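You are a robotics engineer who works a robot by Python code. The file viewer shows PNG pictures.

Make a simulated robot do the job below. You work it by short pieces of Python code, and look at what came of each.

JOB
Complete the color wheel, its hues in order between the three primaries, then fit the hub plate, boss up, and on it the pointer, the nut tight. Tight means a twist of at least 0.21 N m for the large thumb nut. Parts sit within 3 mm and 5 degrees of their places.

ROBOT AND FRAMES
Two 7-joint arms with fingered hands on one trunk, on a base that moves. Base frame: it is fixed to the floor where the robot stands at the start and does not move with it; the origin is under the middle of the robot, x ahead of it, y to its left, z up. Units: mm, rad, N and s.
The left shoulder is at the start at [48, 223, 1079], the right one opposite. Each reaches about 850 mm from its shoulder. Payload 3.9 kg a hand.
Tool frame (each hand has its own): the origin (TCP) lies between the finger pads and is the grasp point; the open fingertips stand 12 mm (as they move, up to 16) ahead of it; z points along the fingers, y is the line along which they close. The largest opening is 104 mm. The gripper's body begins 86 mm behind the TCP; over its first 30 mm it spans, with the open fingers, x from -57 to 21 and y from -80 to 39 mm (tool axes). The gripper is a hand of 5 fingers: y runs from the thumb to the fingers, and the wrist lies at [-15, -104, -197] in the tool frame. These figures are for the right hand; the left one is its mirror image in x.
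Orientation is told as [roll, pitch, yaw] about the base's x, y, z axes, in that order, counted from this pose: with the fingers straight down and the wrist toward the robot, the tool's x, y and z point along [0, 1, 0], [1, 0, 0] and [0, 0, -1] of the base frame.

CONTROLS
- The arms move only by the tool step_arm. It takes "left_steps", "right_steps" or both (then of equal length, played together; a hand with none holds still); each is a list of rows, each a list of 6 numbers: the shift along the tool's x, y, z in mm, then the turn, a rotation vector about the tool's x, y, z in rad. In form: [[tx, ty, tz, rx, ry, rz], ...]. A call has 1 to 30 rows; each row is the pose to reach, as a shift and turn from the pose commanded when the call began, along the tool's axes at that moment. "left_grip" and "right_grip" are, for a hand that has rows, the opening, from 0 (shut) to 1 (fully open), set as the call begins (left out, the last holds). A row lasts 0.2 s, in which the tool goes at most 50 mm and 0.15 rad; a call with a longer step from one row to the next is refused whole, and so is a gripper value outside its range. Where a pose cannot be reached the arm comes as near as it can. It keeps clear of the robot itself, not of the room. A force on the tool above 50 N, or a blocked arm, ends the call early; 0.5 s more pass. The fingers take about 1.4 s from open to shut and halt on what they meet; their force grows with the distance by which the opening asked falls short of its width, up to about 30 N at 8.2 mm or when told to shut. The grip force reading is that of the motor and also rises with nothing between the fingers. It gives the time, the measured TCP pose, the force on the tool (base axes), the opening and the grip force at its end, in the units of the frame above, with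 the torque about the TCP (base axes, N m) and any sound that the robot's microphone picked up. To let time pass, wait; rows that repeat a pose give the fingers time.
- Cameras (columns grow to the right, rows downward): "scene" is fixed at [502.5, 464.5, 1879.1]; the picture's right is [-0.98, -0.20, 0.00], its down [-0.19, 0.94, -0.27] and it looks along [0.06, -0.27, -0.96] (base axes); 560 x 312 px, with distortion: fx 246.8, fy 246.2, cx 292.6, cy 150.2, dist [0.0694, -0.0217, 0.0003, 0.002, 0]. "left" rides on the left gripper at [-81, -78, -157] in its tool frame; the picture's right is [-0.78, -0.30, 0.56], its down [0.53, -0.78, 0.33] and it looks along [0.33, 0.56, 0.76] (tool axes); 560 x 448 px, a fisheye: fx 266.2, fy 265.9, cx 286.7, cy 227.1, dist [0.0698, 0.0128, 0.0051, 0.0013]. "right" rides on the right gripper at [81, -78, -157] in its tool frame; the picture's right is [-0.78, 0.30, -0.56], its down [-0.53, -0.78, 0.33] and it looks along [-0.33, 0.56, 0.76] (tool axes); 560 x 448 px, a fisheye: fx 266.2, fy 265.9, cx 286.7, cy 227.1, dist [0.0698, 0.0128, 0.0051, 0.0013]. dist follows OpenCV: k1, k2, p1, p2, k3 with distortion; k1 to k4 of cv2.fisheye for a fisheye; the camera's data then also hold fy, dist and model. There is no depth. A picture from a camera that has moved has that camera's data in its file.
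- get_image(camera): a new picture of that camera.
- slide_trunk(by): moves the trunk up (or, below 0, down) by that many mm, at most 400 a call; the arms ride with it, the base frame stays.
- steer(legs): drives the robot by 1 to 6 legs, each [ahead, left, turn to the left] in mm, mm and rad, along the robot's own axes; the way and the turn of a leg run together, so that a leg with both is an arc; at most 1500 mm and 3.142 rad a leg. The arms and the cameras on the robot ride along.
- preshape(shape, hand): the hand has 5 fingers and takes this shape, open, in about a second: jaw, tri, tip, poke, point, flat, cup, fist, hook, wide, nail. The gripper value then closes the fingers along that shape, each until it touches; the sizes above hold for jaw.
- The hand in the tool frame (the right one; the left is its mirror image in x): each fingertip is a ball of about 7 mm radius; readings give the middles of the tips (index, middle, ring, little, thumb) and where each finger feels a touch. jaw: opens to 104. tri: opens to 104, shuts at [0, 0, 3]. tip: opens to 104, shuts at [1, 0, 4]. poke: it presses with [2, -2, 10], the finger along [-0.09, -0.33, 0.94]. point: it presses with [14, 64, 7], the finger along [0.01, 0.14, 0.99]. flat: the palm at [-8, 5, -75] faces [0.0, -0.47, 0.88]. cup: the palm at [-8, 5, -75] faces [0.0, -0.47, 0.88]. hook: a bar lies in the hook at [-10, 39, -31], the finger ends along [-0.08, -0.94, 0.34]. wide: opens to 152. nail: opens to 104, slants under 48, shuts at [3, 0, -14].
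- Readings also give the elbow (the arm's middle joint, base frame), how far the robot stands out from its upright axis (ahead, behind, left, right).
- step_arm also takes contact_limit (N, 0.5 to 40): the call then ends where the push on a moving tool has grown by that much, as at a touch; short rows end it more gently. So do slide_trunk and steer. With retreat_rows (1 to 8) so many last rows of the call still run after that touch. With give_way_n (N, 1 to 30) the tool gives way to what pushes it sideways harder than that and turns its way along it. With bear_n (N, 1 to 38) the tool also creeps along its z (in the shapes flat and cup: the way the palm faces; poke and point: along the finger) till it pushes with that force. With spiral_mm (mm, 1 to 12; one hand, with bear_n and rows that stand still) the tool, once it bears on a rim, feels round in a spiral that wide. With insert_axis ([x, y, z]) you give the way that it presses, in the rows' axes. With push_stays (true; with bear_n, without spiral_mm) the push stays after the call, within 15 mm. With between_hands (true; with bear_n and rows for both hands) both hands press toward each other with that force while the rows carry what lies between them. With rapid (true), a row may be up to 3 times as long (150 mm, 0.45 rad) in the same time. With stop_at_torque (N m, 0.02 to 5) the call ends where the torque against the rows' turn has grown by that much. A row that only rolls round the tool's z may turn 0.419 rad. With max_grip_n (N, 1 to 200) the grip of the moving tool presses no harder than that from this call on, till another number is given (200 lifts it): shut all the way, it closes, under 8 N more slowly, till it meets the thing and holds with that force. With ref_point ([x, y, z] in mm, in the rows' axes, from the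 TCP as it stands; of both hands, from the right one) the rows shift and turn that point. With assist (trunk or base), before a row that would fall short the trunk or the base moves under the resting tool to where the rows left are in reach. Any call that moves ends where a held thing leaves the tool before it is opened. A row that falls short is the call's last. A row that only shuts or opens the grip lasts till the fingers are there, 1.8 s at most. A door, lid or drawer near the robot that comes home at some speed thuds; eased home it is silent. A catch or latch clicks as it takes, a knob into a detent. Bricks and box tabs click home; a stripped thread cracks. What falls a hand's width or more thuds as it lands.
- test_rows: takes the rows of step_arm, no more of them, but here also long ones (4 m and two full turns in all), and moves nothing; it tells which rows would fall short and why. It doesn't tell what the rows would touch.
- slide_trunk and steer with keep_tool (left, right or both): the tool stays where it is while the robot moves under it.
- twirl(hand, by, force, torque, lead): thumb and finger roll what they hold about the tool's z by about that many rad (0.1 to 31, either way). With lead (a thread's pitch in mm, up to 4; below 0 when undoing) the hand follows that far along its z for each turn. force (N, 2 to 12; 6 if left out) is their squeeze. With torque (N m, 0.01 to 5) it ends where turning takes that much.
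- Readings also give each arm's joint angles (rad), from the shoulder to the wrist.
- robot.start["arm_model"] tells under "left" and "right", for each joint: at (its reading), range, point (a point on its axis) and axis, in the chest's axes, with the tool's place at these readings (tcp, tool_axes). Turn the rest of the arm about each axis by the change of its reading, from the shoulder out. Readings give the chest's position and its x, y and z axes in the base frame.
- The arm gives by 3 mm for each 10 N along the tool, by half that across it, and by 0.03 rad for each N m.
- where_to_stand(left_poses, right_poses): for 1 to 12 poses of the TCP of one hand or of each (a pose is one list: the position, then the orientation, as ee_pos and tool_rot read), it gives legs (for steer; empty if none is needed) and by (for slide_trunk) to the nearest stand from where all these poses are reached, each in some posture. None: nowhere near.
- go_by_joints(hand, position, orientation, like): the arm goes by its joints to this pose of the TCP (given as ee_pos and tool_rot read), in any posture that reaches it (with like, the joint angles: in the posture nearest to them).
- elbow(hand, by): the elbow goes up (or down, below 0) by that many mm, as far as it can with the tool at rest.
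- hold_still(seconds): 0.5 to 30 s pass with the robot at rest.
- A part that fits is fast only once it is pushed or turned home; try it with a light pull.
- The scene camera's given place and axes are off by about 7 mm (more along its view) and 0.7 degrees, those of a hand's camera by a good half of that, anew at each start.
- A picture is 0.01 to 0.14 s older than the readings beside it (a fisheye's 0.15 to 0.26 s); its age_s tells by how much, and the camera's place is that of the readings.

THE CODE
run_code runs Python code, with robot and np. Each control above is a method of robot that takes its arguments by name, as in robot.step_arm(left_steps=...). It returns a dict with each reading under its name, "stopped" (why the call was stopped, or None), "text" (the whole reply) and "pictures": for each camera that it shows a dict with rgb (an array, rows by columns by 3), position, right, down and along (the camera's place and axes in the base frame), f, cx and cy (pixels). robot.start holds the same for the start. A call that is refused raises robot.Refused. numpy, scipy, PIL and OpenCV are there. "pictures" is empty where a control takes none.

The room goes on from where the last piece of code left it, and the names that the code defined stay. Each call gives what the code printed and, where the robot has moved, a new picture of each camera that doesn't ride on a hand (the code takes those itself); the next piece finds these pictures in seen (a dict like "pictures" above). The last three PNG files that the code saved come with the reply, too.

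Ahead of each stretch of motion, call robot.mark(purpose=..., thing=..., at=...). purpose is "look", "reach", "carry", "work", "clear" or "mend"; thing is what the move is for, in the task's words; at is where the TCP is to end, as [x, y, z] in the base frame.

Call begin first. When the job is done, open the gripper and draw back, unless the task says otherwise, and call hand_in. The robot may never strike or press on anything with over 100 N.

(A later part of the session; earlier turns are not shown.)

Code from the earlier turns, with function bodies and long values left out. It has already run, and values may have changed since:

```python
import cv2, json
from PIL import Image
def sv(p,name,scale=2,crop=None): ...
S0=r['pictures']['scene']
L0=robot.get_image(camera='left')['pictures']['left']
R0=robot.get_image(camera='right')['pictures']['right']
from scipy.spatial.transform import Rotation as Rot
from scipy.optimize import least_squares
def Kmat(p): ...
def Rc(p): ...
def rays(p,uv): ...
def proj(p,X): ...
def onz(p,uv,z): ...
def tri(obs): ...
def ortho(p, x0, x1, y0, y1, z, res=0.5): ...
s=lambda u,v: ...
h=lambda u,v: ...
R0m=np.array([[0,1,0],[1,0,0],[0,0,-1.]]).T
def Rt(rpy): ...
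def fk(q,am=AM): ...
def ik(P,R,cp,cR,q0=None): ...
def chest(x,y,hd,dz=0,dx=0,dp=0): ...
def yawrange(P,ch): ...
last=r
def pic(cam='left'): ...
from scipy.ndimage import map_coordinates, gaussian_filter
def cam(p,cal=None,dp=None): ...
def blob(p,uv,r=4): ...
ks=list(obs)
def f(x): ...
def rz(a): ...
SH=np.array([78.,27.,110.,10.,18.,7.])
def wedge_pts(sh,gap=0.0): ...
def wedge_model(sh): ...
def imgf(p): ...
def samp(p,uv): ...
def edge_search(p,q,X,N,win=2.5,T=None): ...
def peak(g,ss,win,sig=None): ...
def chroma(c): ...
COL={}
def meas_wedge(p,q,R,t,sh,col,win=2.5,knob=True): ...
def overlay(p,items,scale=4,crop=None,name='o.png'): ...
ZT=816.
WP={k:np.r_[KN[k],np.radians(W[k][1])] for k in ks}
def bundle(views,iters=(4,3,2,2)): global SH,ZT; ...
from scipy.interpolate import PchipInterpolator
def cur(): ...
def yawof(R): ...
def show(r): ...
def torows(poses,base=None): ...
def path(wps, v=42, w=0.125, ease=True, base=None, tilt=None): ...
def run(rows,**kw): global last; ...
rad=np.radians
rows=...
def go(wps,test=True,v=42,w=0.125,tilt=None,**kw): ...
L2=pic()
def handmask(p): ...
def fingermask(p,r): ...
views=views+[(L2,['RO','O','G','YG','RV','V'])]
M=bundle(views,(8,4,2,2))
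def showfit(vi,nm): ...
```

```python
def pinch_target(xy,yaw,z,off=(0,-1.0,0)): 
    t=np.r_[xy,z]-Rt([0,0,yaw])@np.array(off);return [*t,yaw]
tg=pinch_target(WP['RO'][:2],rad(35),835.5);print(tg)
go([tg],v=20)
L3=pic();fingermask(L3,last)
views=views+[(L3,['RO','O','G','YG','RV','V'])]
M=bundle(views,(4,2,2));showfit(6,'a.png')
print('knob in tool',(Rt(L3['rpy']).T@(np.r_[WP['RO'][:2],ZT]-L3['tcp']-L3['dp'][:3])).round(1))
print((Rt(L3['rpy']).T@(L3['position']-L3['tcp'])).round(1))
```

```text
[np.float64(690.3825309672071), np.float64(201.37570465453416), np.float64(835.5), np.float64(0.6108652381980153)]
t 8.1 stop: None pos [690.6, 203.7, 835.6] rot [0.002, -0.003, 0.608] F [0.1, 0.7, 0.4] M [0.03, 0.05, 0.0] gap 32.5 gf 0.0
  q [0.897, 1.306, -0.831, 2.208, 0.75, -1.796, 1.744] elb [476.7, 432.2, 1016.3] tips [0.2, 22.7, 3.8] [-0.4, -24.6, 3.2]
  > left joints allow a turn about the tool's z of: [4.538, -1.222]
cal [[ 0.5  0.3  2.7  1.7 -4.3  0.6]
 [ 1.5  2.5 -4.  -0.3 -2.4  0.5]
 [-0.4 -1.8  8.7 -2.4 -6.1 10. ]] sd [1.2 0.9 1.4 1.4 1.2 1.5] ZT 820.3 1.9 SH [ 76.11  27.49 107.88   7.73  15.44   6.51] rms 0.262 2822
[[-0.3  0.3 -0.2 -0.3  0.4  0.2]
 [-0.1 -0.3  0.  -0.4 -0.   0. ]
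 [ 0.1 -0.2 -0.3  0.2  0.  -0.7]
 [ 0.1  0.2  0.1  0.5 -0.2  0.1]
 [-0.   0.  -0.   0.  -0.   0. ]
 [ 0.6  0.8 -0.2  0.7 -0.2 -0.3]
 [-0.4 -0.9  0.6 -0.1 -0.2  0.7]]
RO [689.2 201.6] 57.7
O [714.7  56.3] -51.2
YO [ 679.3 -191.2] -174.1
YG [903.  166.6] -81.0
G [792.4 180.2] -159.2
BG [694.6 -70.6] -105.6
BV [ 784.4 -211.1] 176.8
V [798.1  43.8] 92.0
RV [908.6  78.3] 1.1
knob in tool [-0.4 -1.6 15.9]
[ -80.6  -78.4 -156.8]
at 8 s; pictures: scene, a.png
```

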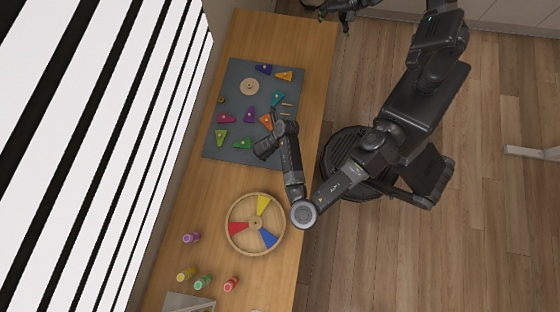

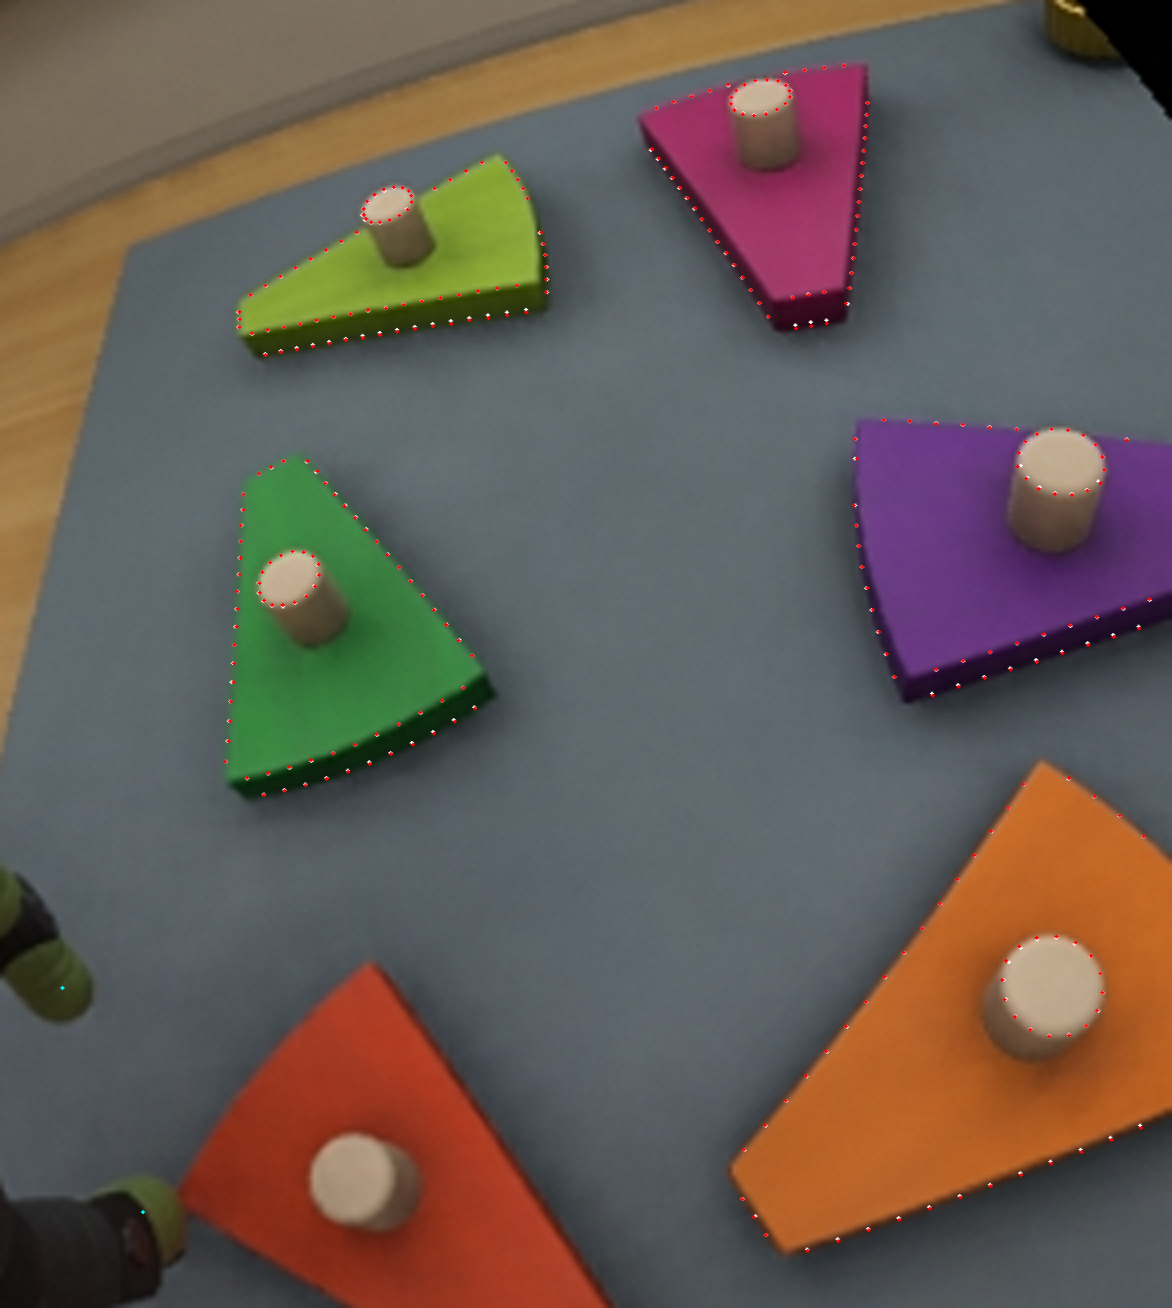

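```python
print(last['text'])
L3b=pic();sv(L3,'a.png');sv(L3b,'b.png');sv(pic('right'),'r.png')
print(proj(cam(L3),np.r_[WP['RO'][:2],ZT+15.5]),proj(cam(L2),np.r_[WP['RO'][:2],ZT+15.5]))
```

```text
time_s: 8.1
left_ee_pos: [690.6, 203.7, 835.6]
left_tool_rot: [0.002, -0.003, 0.608]
left_force: [0.1, 0.7, 0.4]
left_moment: [0.03, 0.05, 0.0]
left_finger_gap: 32.5
left_finger_force: 0.0
left_shape: tip
left_fingertips: [[0.2, 22.7, 3.8], [8.6, -2.8, -46.6], [24.4, -6.1, -54.8], [35.5, -7.6, -62.2], [-0.4, -24.6, 3.2]]
left_joint angles: [0.897, 1.306, -0.831, 2.208, 0.75, -1.796, 1.744]
left_elbow: [476.7, 432.2, 1016.3]
right_ee_pos: [498.9, -262.8, 1079.6]
right_tool_rot: [-0.001, 0.001, -0.412]
right_force: [0.3, 0.5, 0.0]
right_moment: [0.04, 0.01, 0.02]
right_finger_gap: 103.6
right_finger_force: 0.0
right_shape: jaw
right_fingertips: [[5.6, 58.0, 3.3], [-10.4, 58.6, 3.5], [-27.1, 59.2, -0.3], [-42.8, 57.7, -18.9], [0.3, -58.5, 2.2]]
right_joint angles: [2.416, 0.648, -1.662, 2.065, 1.593, -1.501, 1.415]
right_elbow: [219.0, -477.5, 1254.4]
left joints allow a turn about the tool's z of: [4.538, -1.222]
trunk travel left (down, up): [-200.0, 191.0]
robot x, y, heading: [146.2, -7.3, -0.413]
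stands out: [503.0, 415.0, 610.0, 468.0]
chest position: [153.9, -7.5, 1082.8]
chest axes: [[0.9075, -0.3987, -0.1326], [0.4021, 0.9156, -0.001], [0.1218, -0.0524, 0.9912]]
[[290.27486383 277.25023063]] [[320.38406815 284.57330034]]
at 8 s; pictures: a.png, b.png, r.png
```

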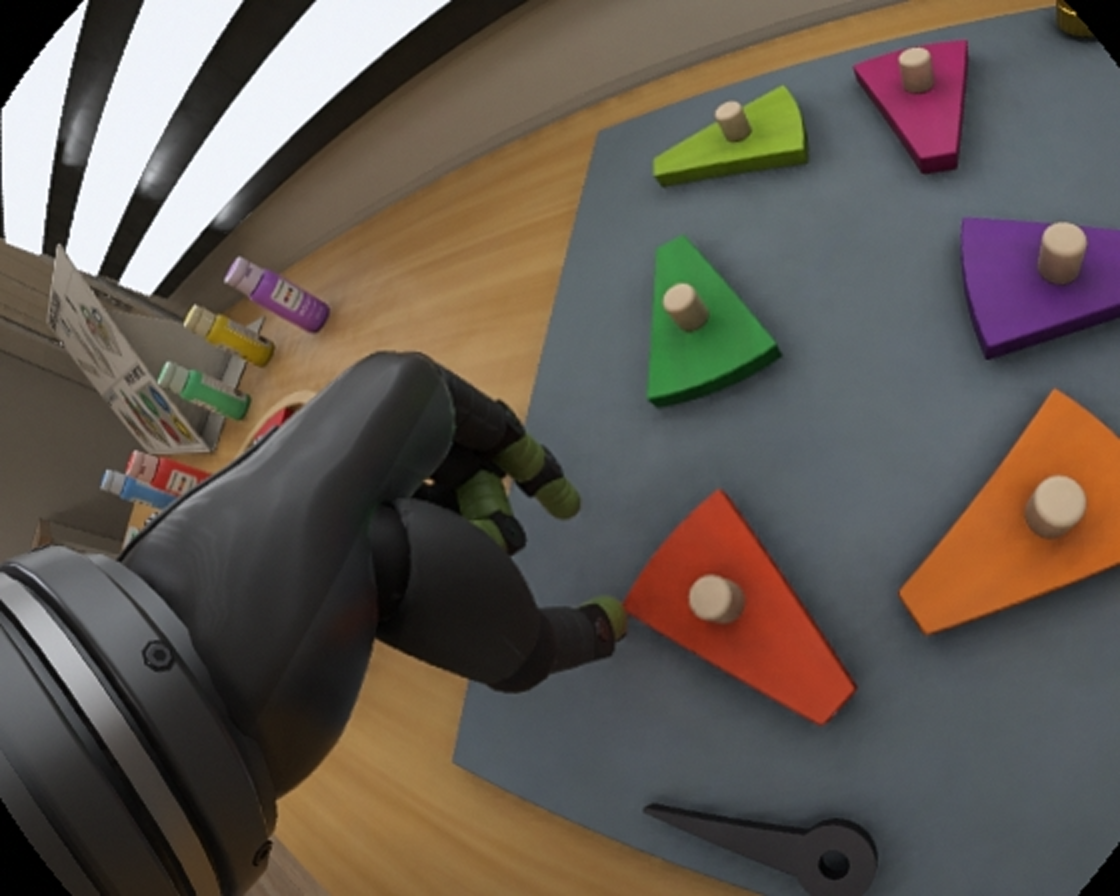

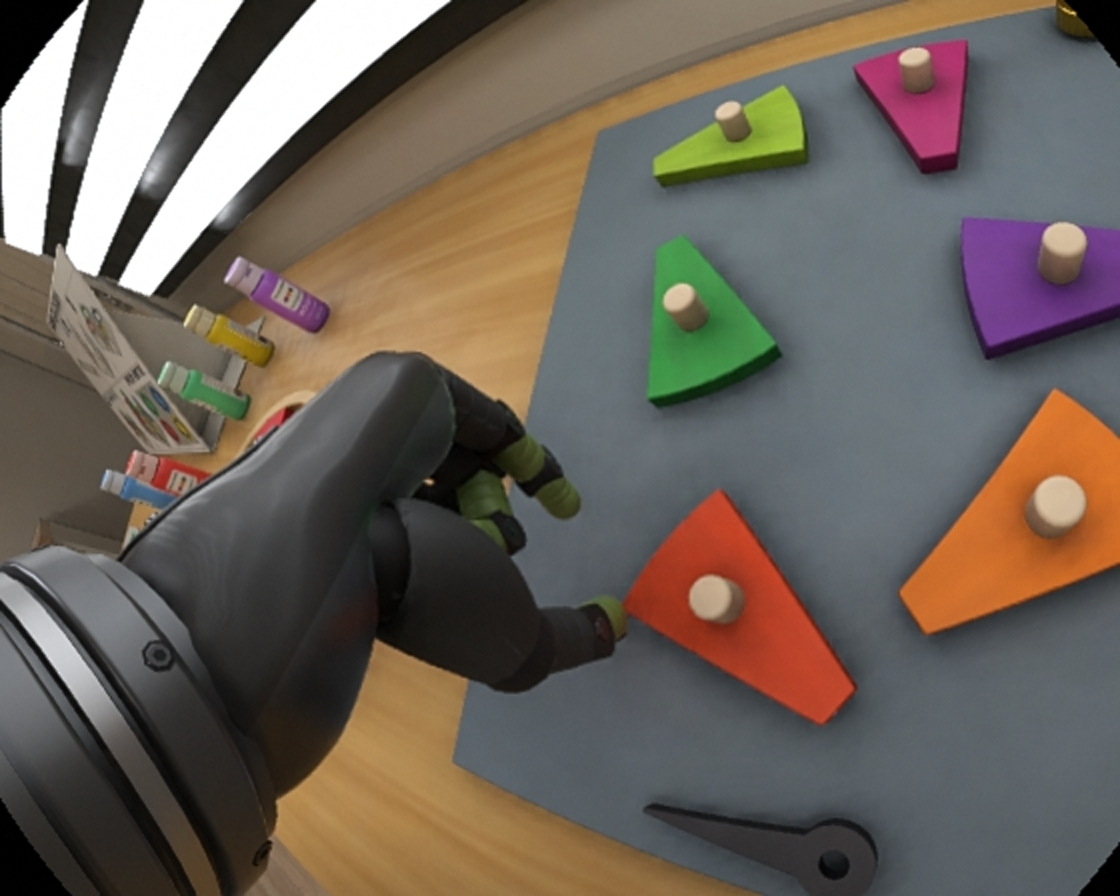

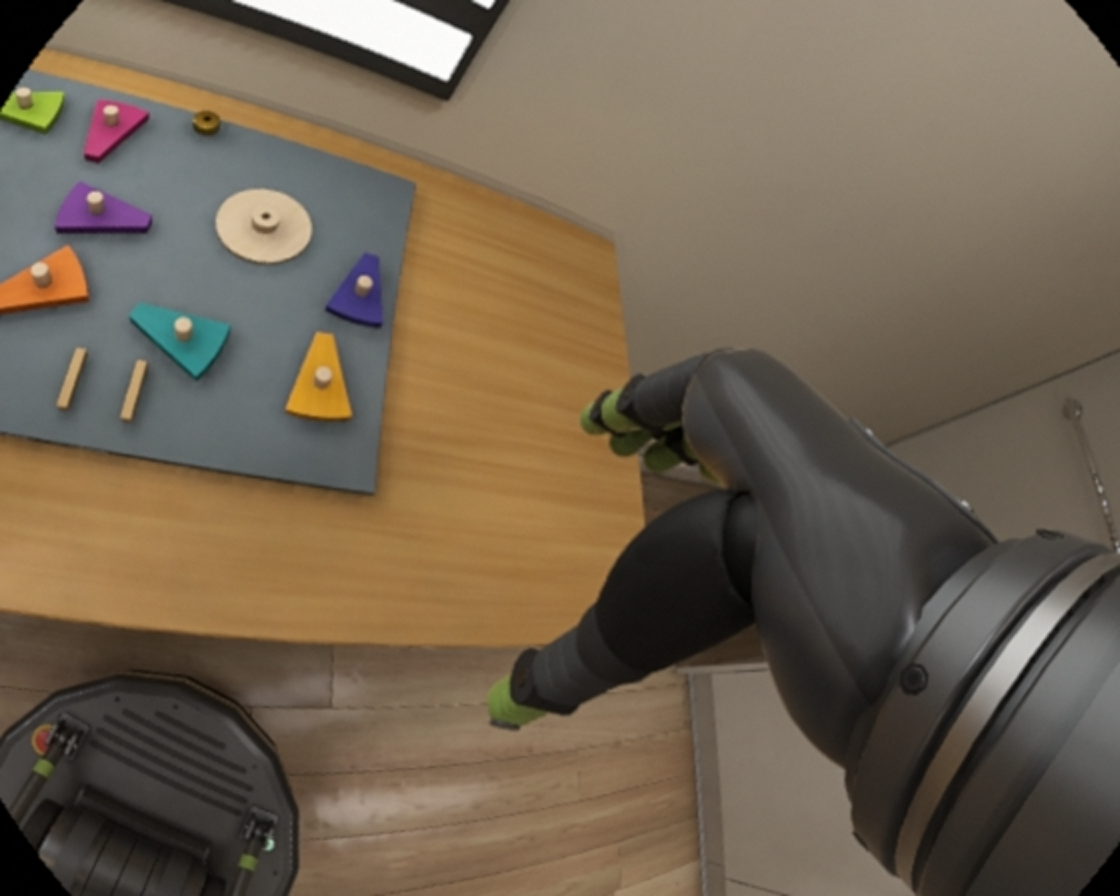

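```python
def fit_wedge(p,k,R,t,wins=(6,3,2,2),dof=6,q=None,prior=None,knob=True):
    q=cam(p) if q is None else q;P,_=wedge_model(SH);R=R.copy();t=np.array(t,float)
    for win in wins:
        idx,u,n,w=meas_wedge(p,q,R,t,SH,COL[k],win,knob)
        def un(x):
            d=np.zeros(6)
            if dof==6: d=x
            elif dof==4: d[[0,1,2,5]]=x
            else: d[[0,1,5]]=x
            return Rot.from_rotvec(d[3:]/100).as_matrix()@R,t+d[:3]
        def f(x):
            R_,t_=un(x);e=np.sum((proj(q,P[idx]@R_.T+t_)-u)*n,1)*w/.4
            return np.r_[np.sign(e)*np.sqrt(np.log1p(e*e)),x*.02]
        sol=least_squares(f,np.zeros(dof));R,t=un(sol.x)
    sd=np.sqrt(np.diag(np.linalg.pinv(sol.jac.T@sol.jac)))
    return R,t,dict(n=len(idx),rms=np.sqrt(np.mean(sol.fun**2)).round(2),sd=sd.round(2),u=u,m=proj(q,P[idx]@R.T+t))
xy=onz(cam(L3),[h(712,599)],ZT+SH[4])[0];print(xy)
for dof in (3,6):
    R,t,inf=fit_wedge(L3,'RO',rz(WP['RO'][2]),[xy[0],xy[1],ZT],dof=dof,wins=(10,6,3,2,2))
    print(t.round(1),Rot.from_matrix(R).as_euler('xyz',degrees=True).round(1),inf['n'],inf['rms'],inf['sd'])
overlay(L3,[(inf['m'],(255,255,255)),(inf['u'],(0,0,255))],5,name='a.png')
S2=pic('scene');sv(S2,'s.png',5,(150,40,340,312))
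```

```text
[680.89265652 151.01711742 835.71477723]
[681.5 152.1 820.3] [ 0.   0.  56.7] 61 0.36 [0.06 0.07 0.27]
[681.6 152.2 820. ] [ 0.2 -0.2 56.6] 61 0.34 [0.06 0.17 0.38 0.51 0.59 0.29]
at 8 s; pictures: a.png, s.png
```

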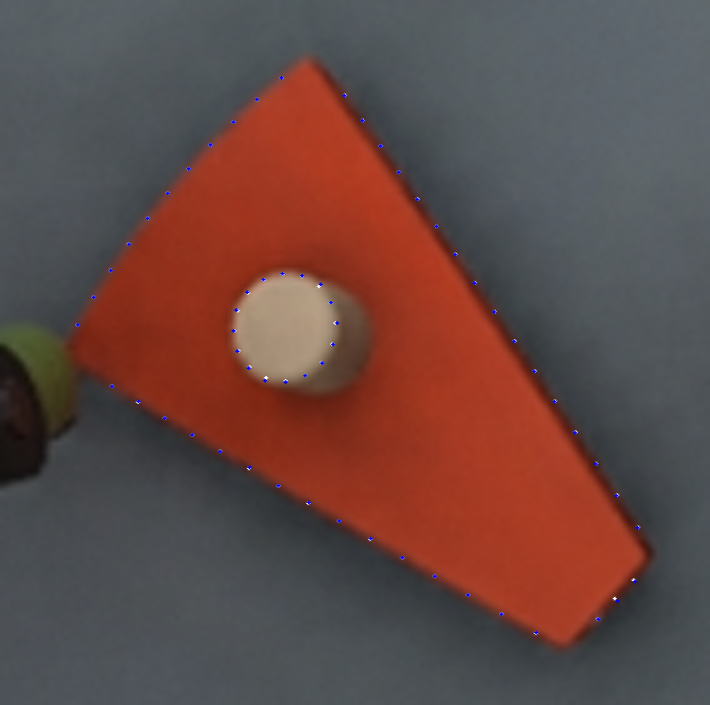

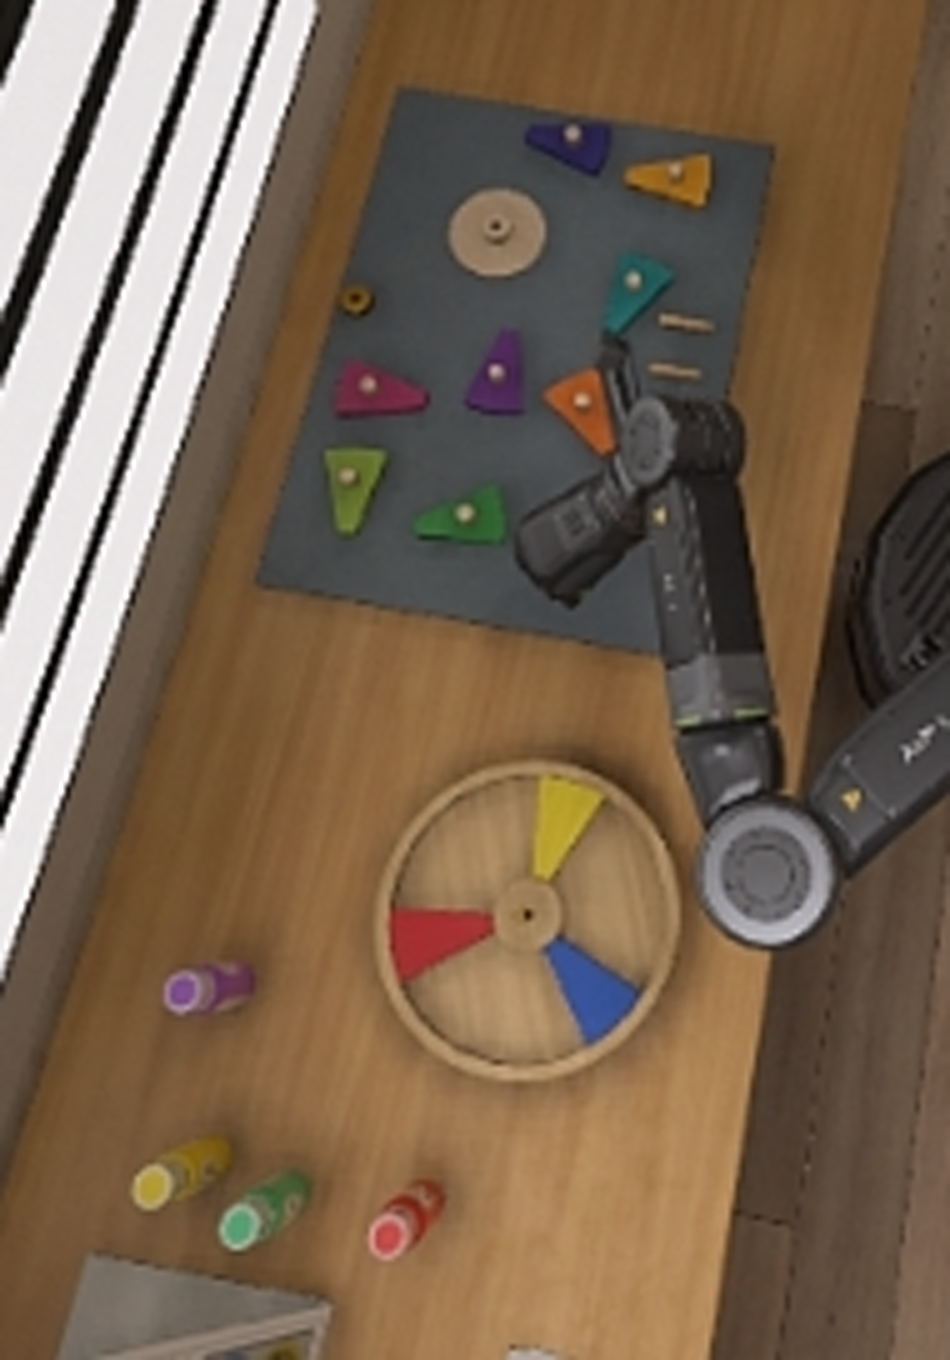

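```python
views[-1]=(L3,['O','G','YG','RV','V'])
NOW={k:WP[k].copy() for k in ks}
NOW['RO']=np.array([681.5,152.1,rad(56.7)])
tg=pinch_target(NOW['RO'][:2],rad(35),834.5)
robot.mark(purpose='mend',thing='red-orange wedge',at=np.round(tg[:3]).tolist())
p0,_=cur()
go([[p0[0]-1,p0[1]-6,852,rad(35)],[686,178,860,rad(35)],[tg[0],tg[1]+2,852,rad(35)],tg],v=14)
L4=pic();fingermask(L4,last)
def intool(p,R,t,dp=False):
    Rr=Rt(p['rpy']);return Rr.T@R,Rr.T@(t-p['tcp'])
R,t,inf=fit_wedge(L4,'RO',rz(NOW['RO'][2]),[*NOW['RO'][:2],ZT],dof=4)
print(t.round(1),inf['n'],inf['rms'],'in tool',intool(L4,R,t)[1].round(1))
overlay(L4,[(inf['m'],(255,255,255)),(inf['u'],(0,0,255))],5,crop=[220,190,400,380],name='a.png')
```

```text
t 10.4 stop: None pos [682.1, 149.8, 834.7] rot [-0.005, 0.003, 0.618] F [0.1, -0.2, 0.3] M [0.03, 0.0, -0.01] gap 32.5 gf 0.0
  q [0.953, 1.108, -0.857, 2.203, 0.689, -1.972, 1.792] elb [508.5, 389.8, 974.2] tips [0.2, 22.7, 3.8] [-0.4, -24.6, 3.2]
  > left joints allow a turn about the tool's z of: [4.712, -1.047]
[681.5 152.8 819.1] 31 0.29 in tool [ 2.9  1.3 15.6]
at 10 s; pictures: scene, a.png
```

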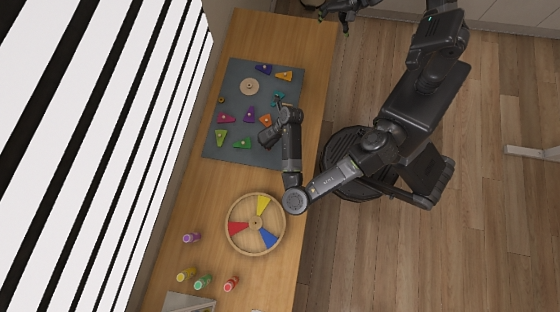

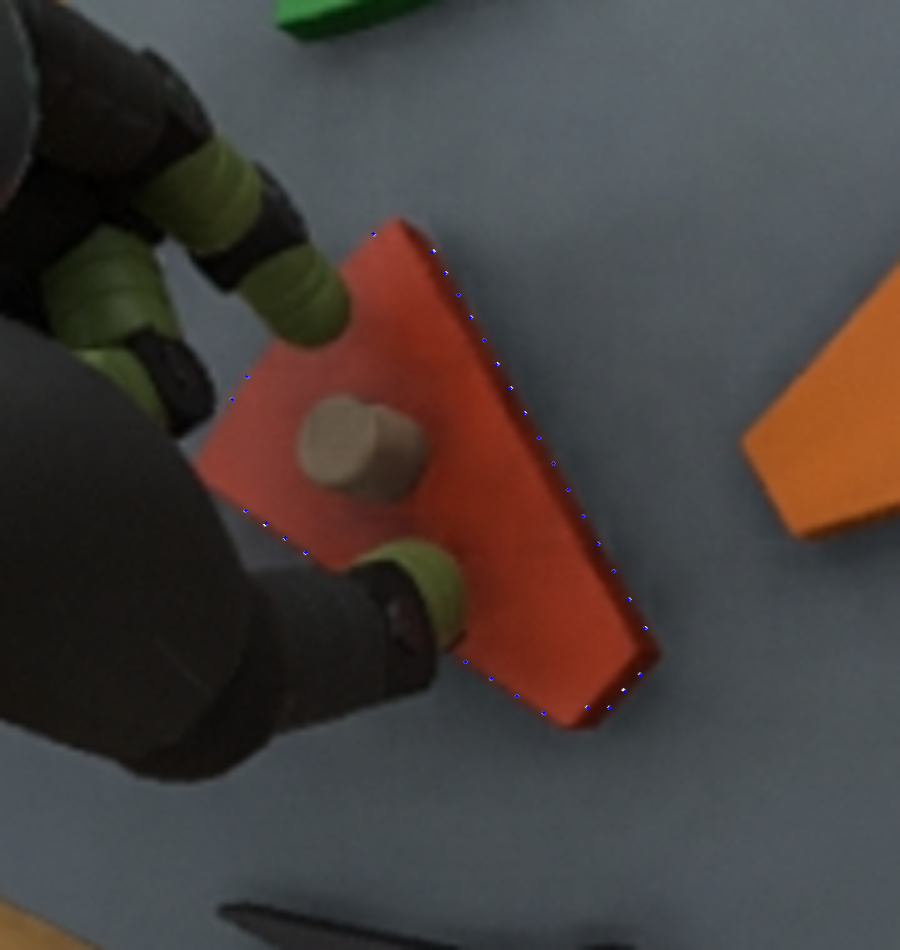

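```python
import inspect
src_mw='''
def meas_wedge(p,q,R,t,sh,col,win=2.5,knob=True):
    P,N=wedge_model(sh);X=P@R.T+t;Nw=N@R.T;nb=46
    face=np.sum(Nw*(q['position']-X),1)>0
    use=np.r_[~face[:nb],face[:nb],np.ones(16,bool)&knob]
    u,n,ss,pr=edge_search(p,q,X,Nw,win,np.cross(R[:,2],Nw))
    sidew=np.abs(np.sum((u[nb:2*nb]-u[:nb])*n[:nb],1))
    use[:nb]|=face[:nb]&(sidew>3.0)
    g=np.linalg.norm(gaussian_filter(pr,(0,1.6,0),order=(0,1,0)),axis=2)*4
    gc=np.linalg.norm(gaussian_filter(chroma(pr),(0,1.6,0),order=(0,1,0)),axis=2)*4*400
    bot=np.r_[np.zeros(nb,bool),np.ones(nb,bool),np.zeros(16,bool)]
    g=np.where(bot[:,None],gc,g)
    off,i,st=peak(g,ss,win,win*.8)
    j=np.arange(len(i));cin=pr[j,np.clip(i-8,0,None)];cout=pr[j,np.clip(i+8,None,len(ss)-1)]
    def hue(c): v=c-c.mean(-1,keepdims=True);return v/(np.linalg.norm(v,axis=-1,keepdims=True)+1e-6),np.linalg.norm(v,axis=-1)/(c.mean(-1)+10)
    hi_,si=hue(cin);hc,sc=hue(np.array(col,float))
    ok=(hi_@hc>.93)&(si>.35*sc)
    ck=cin[2*nb:];ok[2*nb:]=(ck.min(1)>60)&(ck[:,0]>ck[:,1])&(ck[:,1]>ck[:,2])&(si[2*nb:]<.35)&(~face[2*nb:]|(st[2*nb:]>12))
    ok&=(st>6)&(np.abs(off)<win)&(u[:,0]>4)&(u[:,0]<555)&(u[:,1]>4)&(u[:,1]<p['rgb'].shape[0]-5)&(cout.sum(1)>30)
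    if 'mask' in p:
        ok&=map_coordinates(p['mask'],[u[:,1],u[:,0]],order=0,mode='nearest')==0
    for zz in np.linspace(0,sh[4],5):
        c=proj(q,t+R[:,2]*zz);rad_=sh[5]*266/np.linalg.norm(t-q['position'])+2.5
        ok[:2*nb]&=np.linalg.norm(u[:2*nb]-c,axis=1)>rad_
    idx=np.where(use&ok)[0]
    return idx,u[idx]+n[idx]*off[idx,None],n[idx],np.where(bot[idx],.5,1.)
'''
exec(src_mw)
R,t,inf=fit_wedge(L4,'RO',R,t,dof=4);kt=intool(L4,R,t)[1];print(kt.round(1),inf['n'])
robot.mark(purpose='reach',thing='red-orange wedge',at=[682,153,834])
run([[kt[0],kt[1]+1,1.0,0,0,0]])
L5=pic();fingermask(L5,last);R,t,inf=fit_wedge(L5,'RO',R,t,dof=4);kt=intool(L5,R,t)[1];print(t.round(1),kt.round(1),inf['n'])
if abs(kt[0])<1.3 and abs(kt[1]+1)<2.5:
    run([[0]*6],left_grip=0.0,max_grip_n=12)
    L6=pic();fingermask(L6,last);R,t,inf=fit_wedge(L6,'RO',R,t,dof=6);print(t.round(1),intool(L6,R,t)[1].round(1),Rot.from_matrix(R).as_euler('xyz',degrees=True).round(1),inf['n'],inf['sd'])
    overlay(L6,[(inf['m'],(255,255,255)),(inf['u'],(0,0,255))],5,crop=[220,190,400,380],name='a.png')
```

```text
[ 2.9  1.3 15.7] 58
t 10.9 stop: None pos [683.0, 154.5, 833.6] rot [-0.006, 0.004, 0.615] F [0.1, 0.8, -0.6] M [0.01, 0.0, 0.01] gap 32.5 gf 0.0
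  q [0.948, 1.119, -0.853, 2.204, 0.693, -1.962, 1.789] elb [506.6, 391.7, 980.9] tips [0.2, 22.7, 3.8] [-0.4, -24.6, 3.2]
  > left joints allow a turn about the tool's z of: [4.712, -1.047]
[682.7 154.6 819.5] [ 0.3 -0.1 14.1] 60
t 12.8 stop: None pos [682.9, 154.7, 833.7] rot [-0.003, 0.002, 0.618] F [0.0, -0.9, -0.7] M [0.0, -0.01, 0.04] gap 12.6 gf 11.9
  q [0.948, 1.119, -0.853, 2.204, 0.693, -1.962, 1.791] elb [506.6, 391.7, 980.9] tips [-0.9, 12.9, 3.7] [-1.6, -10.0, 2.1]
  > left_mean force: [0.01, -0.01, 0.0]
  > left_touch: [[-1.4, 8.7, 4.1], -, -, -, [-1.7, -4.9, 2.2]]
  > left joints allow a turn about the tool's z of: [4.712, -1.047]
[685.3 153.6 819.3] [-2.2  1.3 14.4] [ 0.2  0.2 56. ] 42 [0.12 0.41 0.77 1.04 1.33 0.49]
at 13 s; pictures: scene, a.png
```

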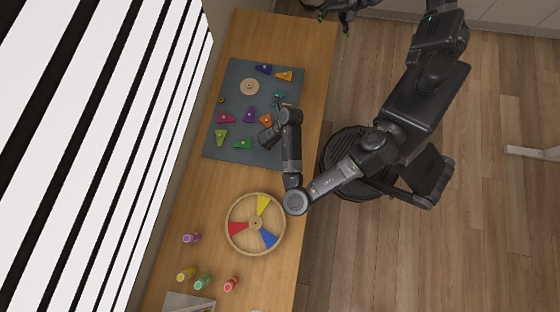

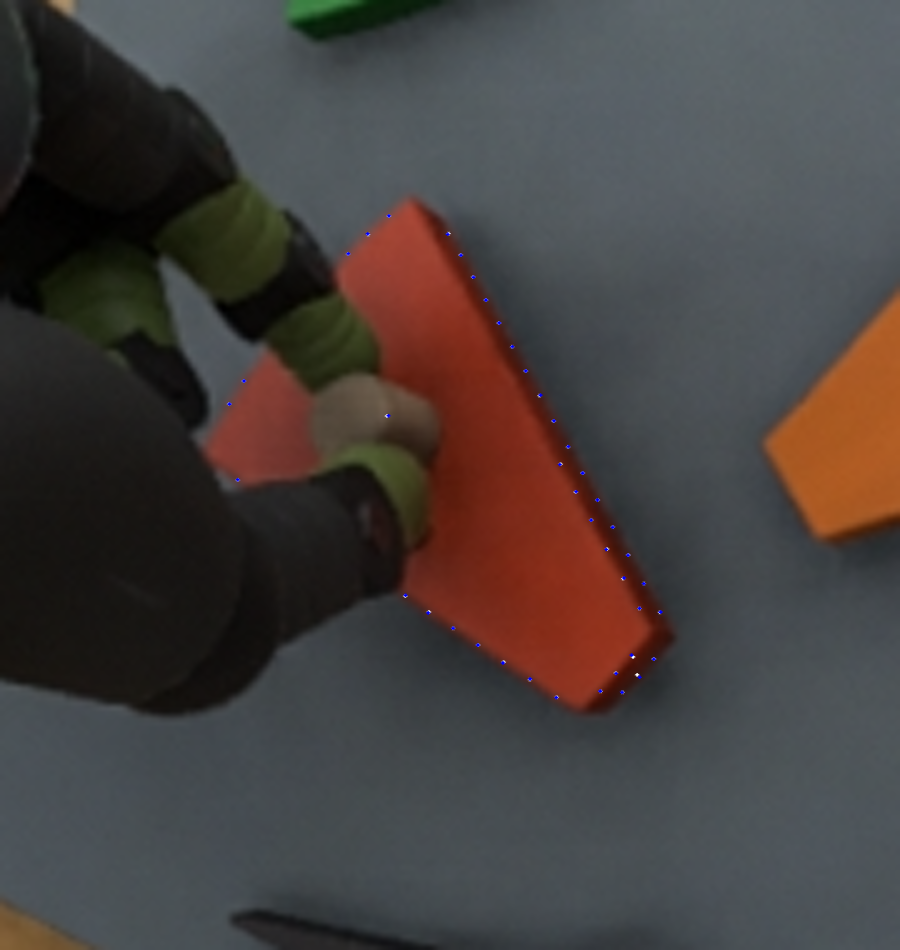

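```python
def cr(o,sc): return lambda u,v: np.array([o[0]+(u+.5)/sc-.5,o[1]+(v+.5)/sc-.5])
a_,b_,c_=cr((210,215),6),cr((0,0),8),cr((218,185),12)
q=[cam(L0),cam(R0),cam(S0)]
pts={}
for n,o in dict(yo1=[a_(553,248),b_(452,415),c_(482,120)],yo2=[a_(603,424),b_(256,512),c_(632,167)],yi1=[a_(363,408),b_(210,293),c_(463,362)],yi2=[a_(368,449),b_(153,320),c_(497,376)],ro=[a_(190,207),b_(410,72),c_(124,438)]).items():
    X,e=tri(list(zip(q,o)));pts[n]=X;print(n,X.round(1),e)
z=np.mean([p[2] for p in pts.values()])
print(onz(q[2],[c_(452,456),c_(124,438),c_(150,617),c_(482,120),c_(632,167),c_(720,645),c_(597,770)],z).round(1))
```

```text
yo1 [673.9 390.2 834.4] [[0.1, -0.3], [0.0, -0.1], [0.1, 0.1]]
yo2 [619.2 395.9 833.3] [[0.0, -0.4], [0.1, -0.0], [0.2, 0.1]]
yi1 [662.5 469.1 833.2] [[-0.0, -0.5], [-0.7, 0.3], [-0.1, -0.1]]
yi2 [649.5 472.1 831.5] [[0.3, -0.1], [0.1, -0.3], [0.1, 0.1]]
ro [766.4 515.  832.8] [[-0.3, -0.5], [0.2, 0.3], [0.3, 0.2]]
[[658.5 499.5 833. ]
 [767.6 514.4 833. ]
 [744.  567.  833. ]
 [674.5 389.7 833. ]
 [620.1 395.5 833. ]
 [558.  540.1 833. ]
 [589.2 584.7 833. ]]
at 13 s; pictures: none, as the robot has not moved
```

```python
WH=dict(c=np.array([658.,499.]),z=833.,ph=rad(23.4),rk=77.5)
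SLOT=dict(R=0,RO=-1,O=-2,YO=-3,Y=-4,YG=-5,G=-6,BG=-7,B=4,BV=3,V=2,RV=1)
def slot(k,wh=None,dz=0,dr=0,dt=0):
    wh=WH if wh is None else wh;a=wh['ph']+rad(30)*SLOT[k]
    return rz(a),np.r_[wh['c'],wh['z']+dz]+rz(a)@[wh['rk']+dr,dt,0]
def wrap(a): return (a+np.pi)%(2*np.pi)-np.pi
def tool_for(Rw,tw,Rd,td,level=True):
    if level: # keep the tool upright, use only the wedge's heading
        a=np.arctan2(*(R0m@Rw)[[1,0],0]);b=np.arctan2(Rd[1,0],Rd[0,0]);yaw=wrap(b-a);R=Rt([0,0,yaw])
    else:
        R=Rd@Rw.T;yaw=yawof(R)
    return [*(td-R@tw),yaw],Rot.from_matrix(R@Rt([0,0,yaw]).T).as_rotvec()
HR,Ht=intool(L6,R,t)
tg,_=tool_for(HR,Ht,*slot('RO',dz=24));print(np.round(tg,2))
p0,Rb=cur();y0=yawof(Rb)
robot.mark(purpose='carry',thing='red-orange wedge',at=[round(tg[0]),round(tg[1]),847])
go([[p0[0],p0[1]+3,865,y0],[p0[0]+8,p0[1]+70,895,y0-.2],[tg[0]-5,tg[1]-60,895,tg[3]+.12],tg])
L7=pic();fingermask(L7,last);sv(L7,'l.png')
Rr=Rt(L7['rpy']);R,t,inf=fit_wedge(L7,'RO',Rr@HR,L7['tcp']+Rr@Ht);print(t.round(1),intool(L7,R,t)[1].round(1),Rot.from_matrix(R).as_euler('xyz',degrees=True).round(1),inf['n'],inf['sd'])
```

```text
[ 7.3482e+02  4.9270e+02  8.7137e+02 -4.7000e-01]
t 16.1 stop: None pos [735.0, 493.6, 872.2] rot [0.0, 0.001, -0.476] F [-0.6, 0.7, -0.1] M [0.01, 0.02, 0.02] gap 11.8 gf 11.8
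  q [1.164, 1.852, -1.267, 1.309, 2.217, -0.894, -0.794] elb [354.2, 495.1, 1117.8] tips [-0.9, 12.9, 3.7] [-1.6, -10.0, 2.1]
  > left_touch: [[-1.1, 9.1, 4.4], -, -, -, [-1.5, -5.2, 3.3]]
  > left joints allow a turn about the tool's z of: [1.047, -2.269]
[734.1 490.1 856.3] [-3.5  0.8 15.9] [ 0.6  1.8 -4.8] 43 [0.43 0.24 0.83 1.17 1.08 0.55]
at 16 s; pictures: scene, l.png
```

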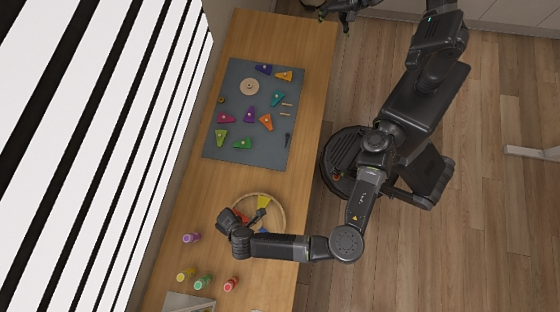

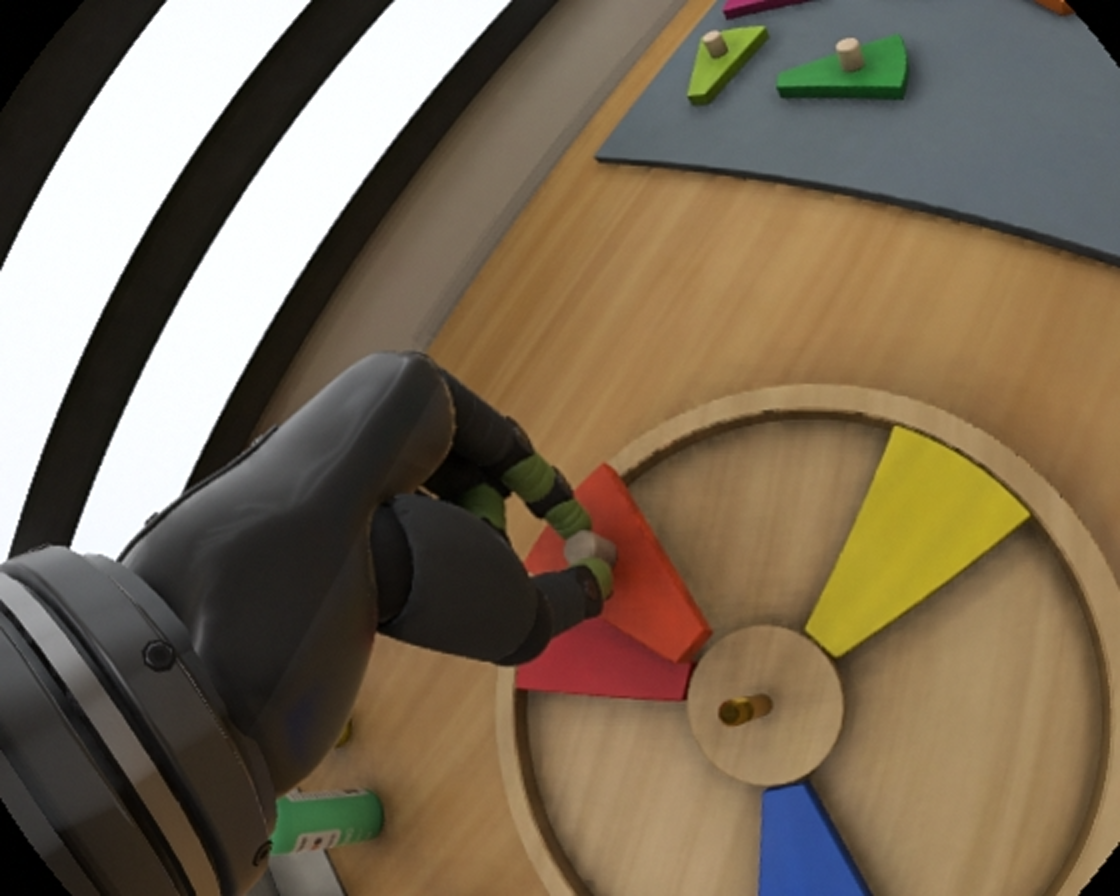

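```python
sv(L7,'a.png',7,(240,205,385,365)); sv(L7,'b.png',6,(335,185,535,400))
q7=cam(L7)
Image.fromarray(ortho(q7,520,790,365,635,833,0.25)).save('c.png')
```

```text
at 16 s; pictures: a.png, b.png, c.png
```

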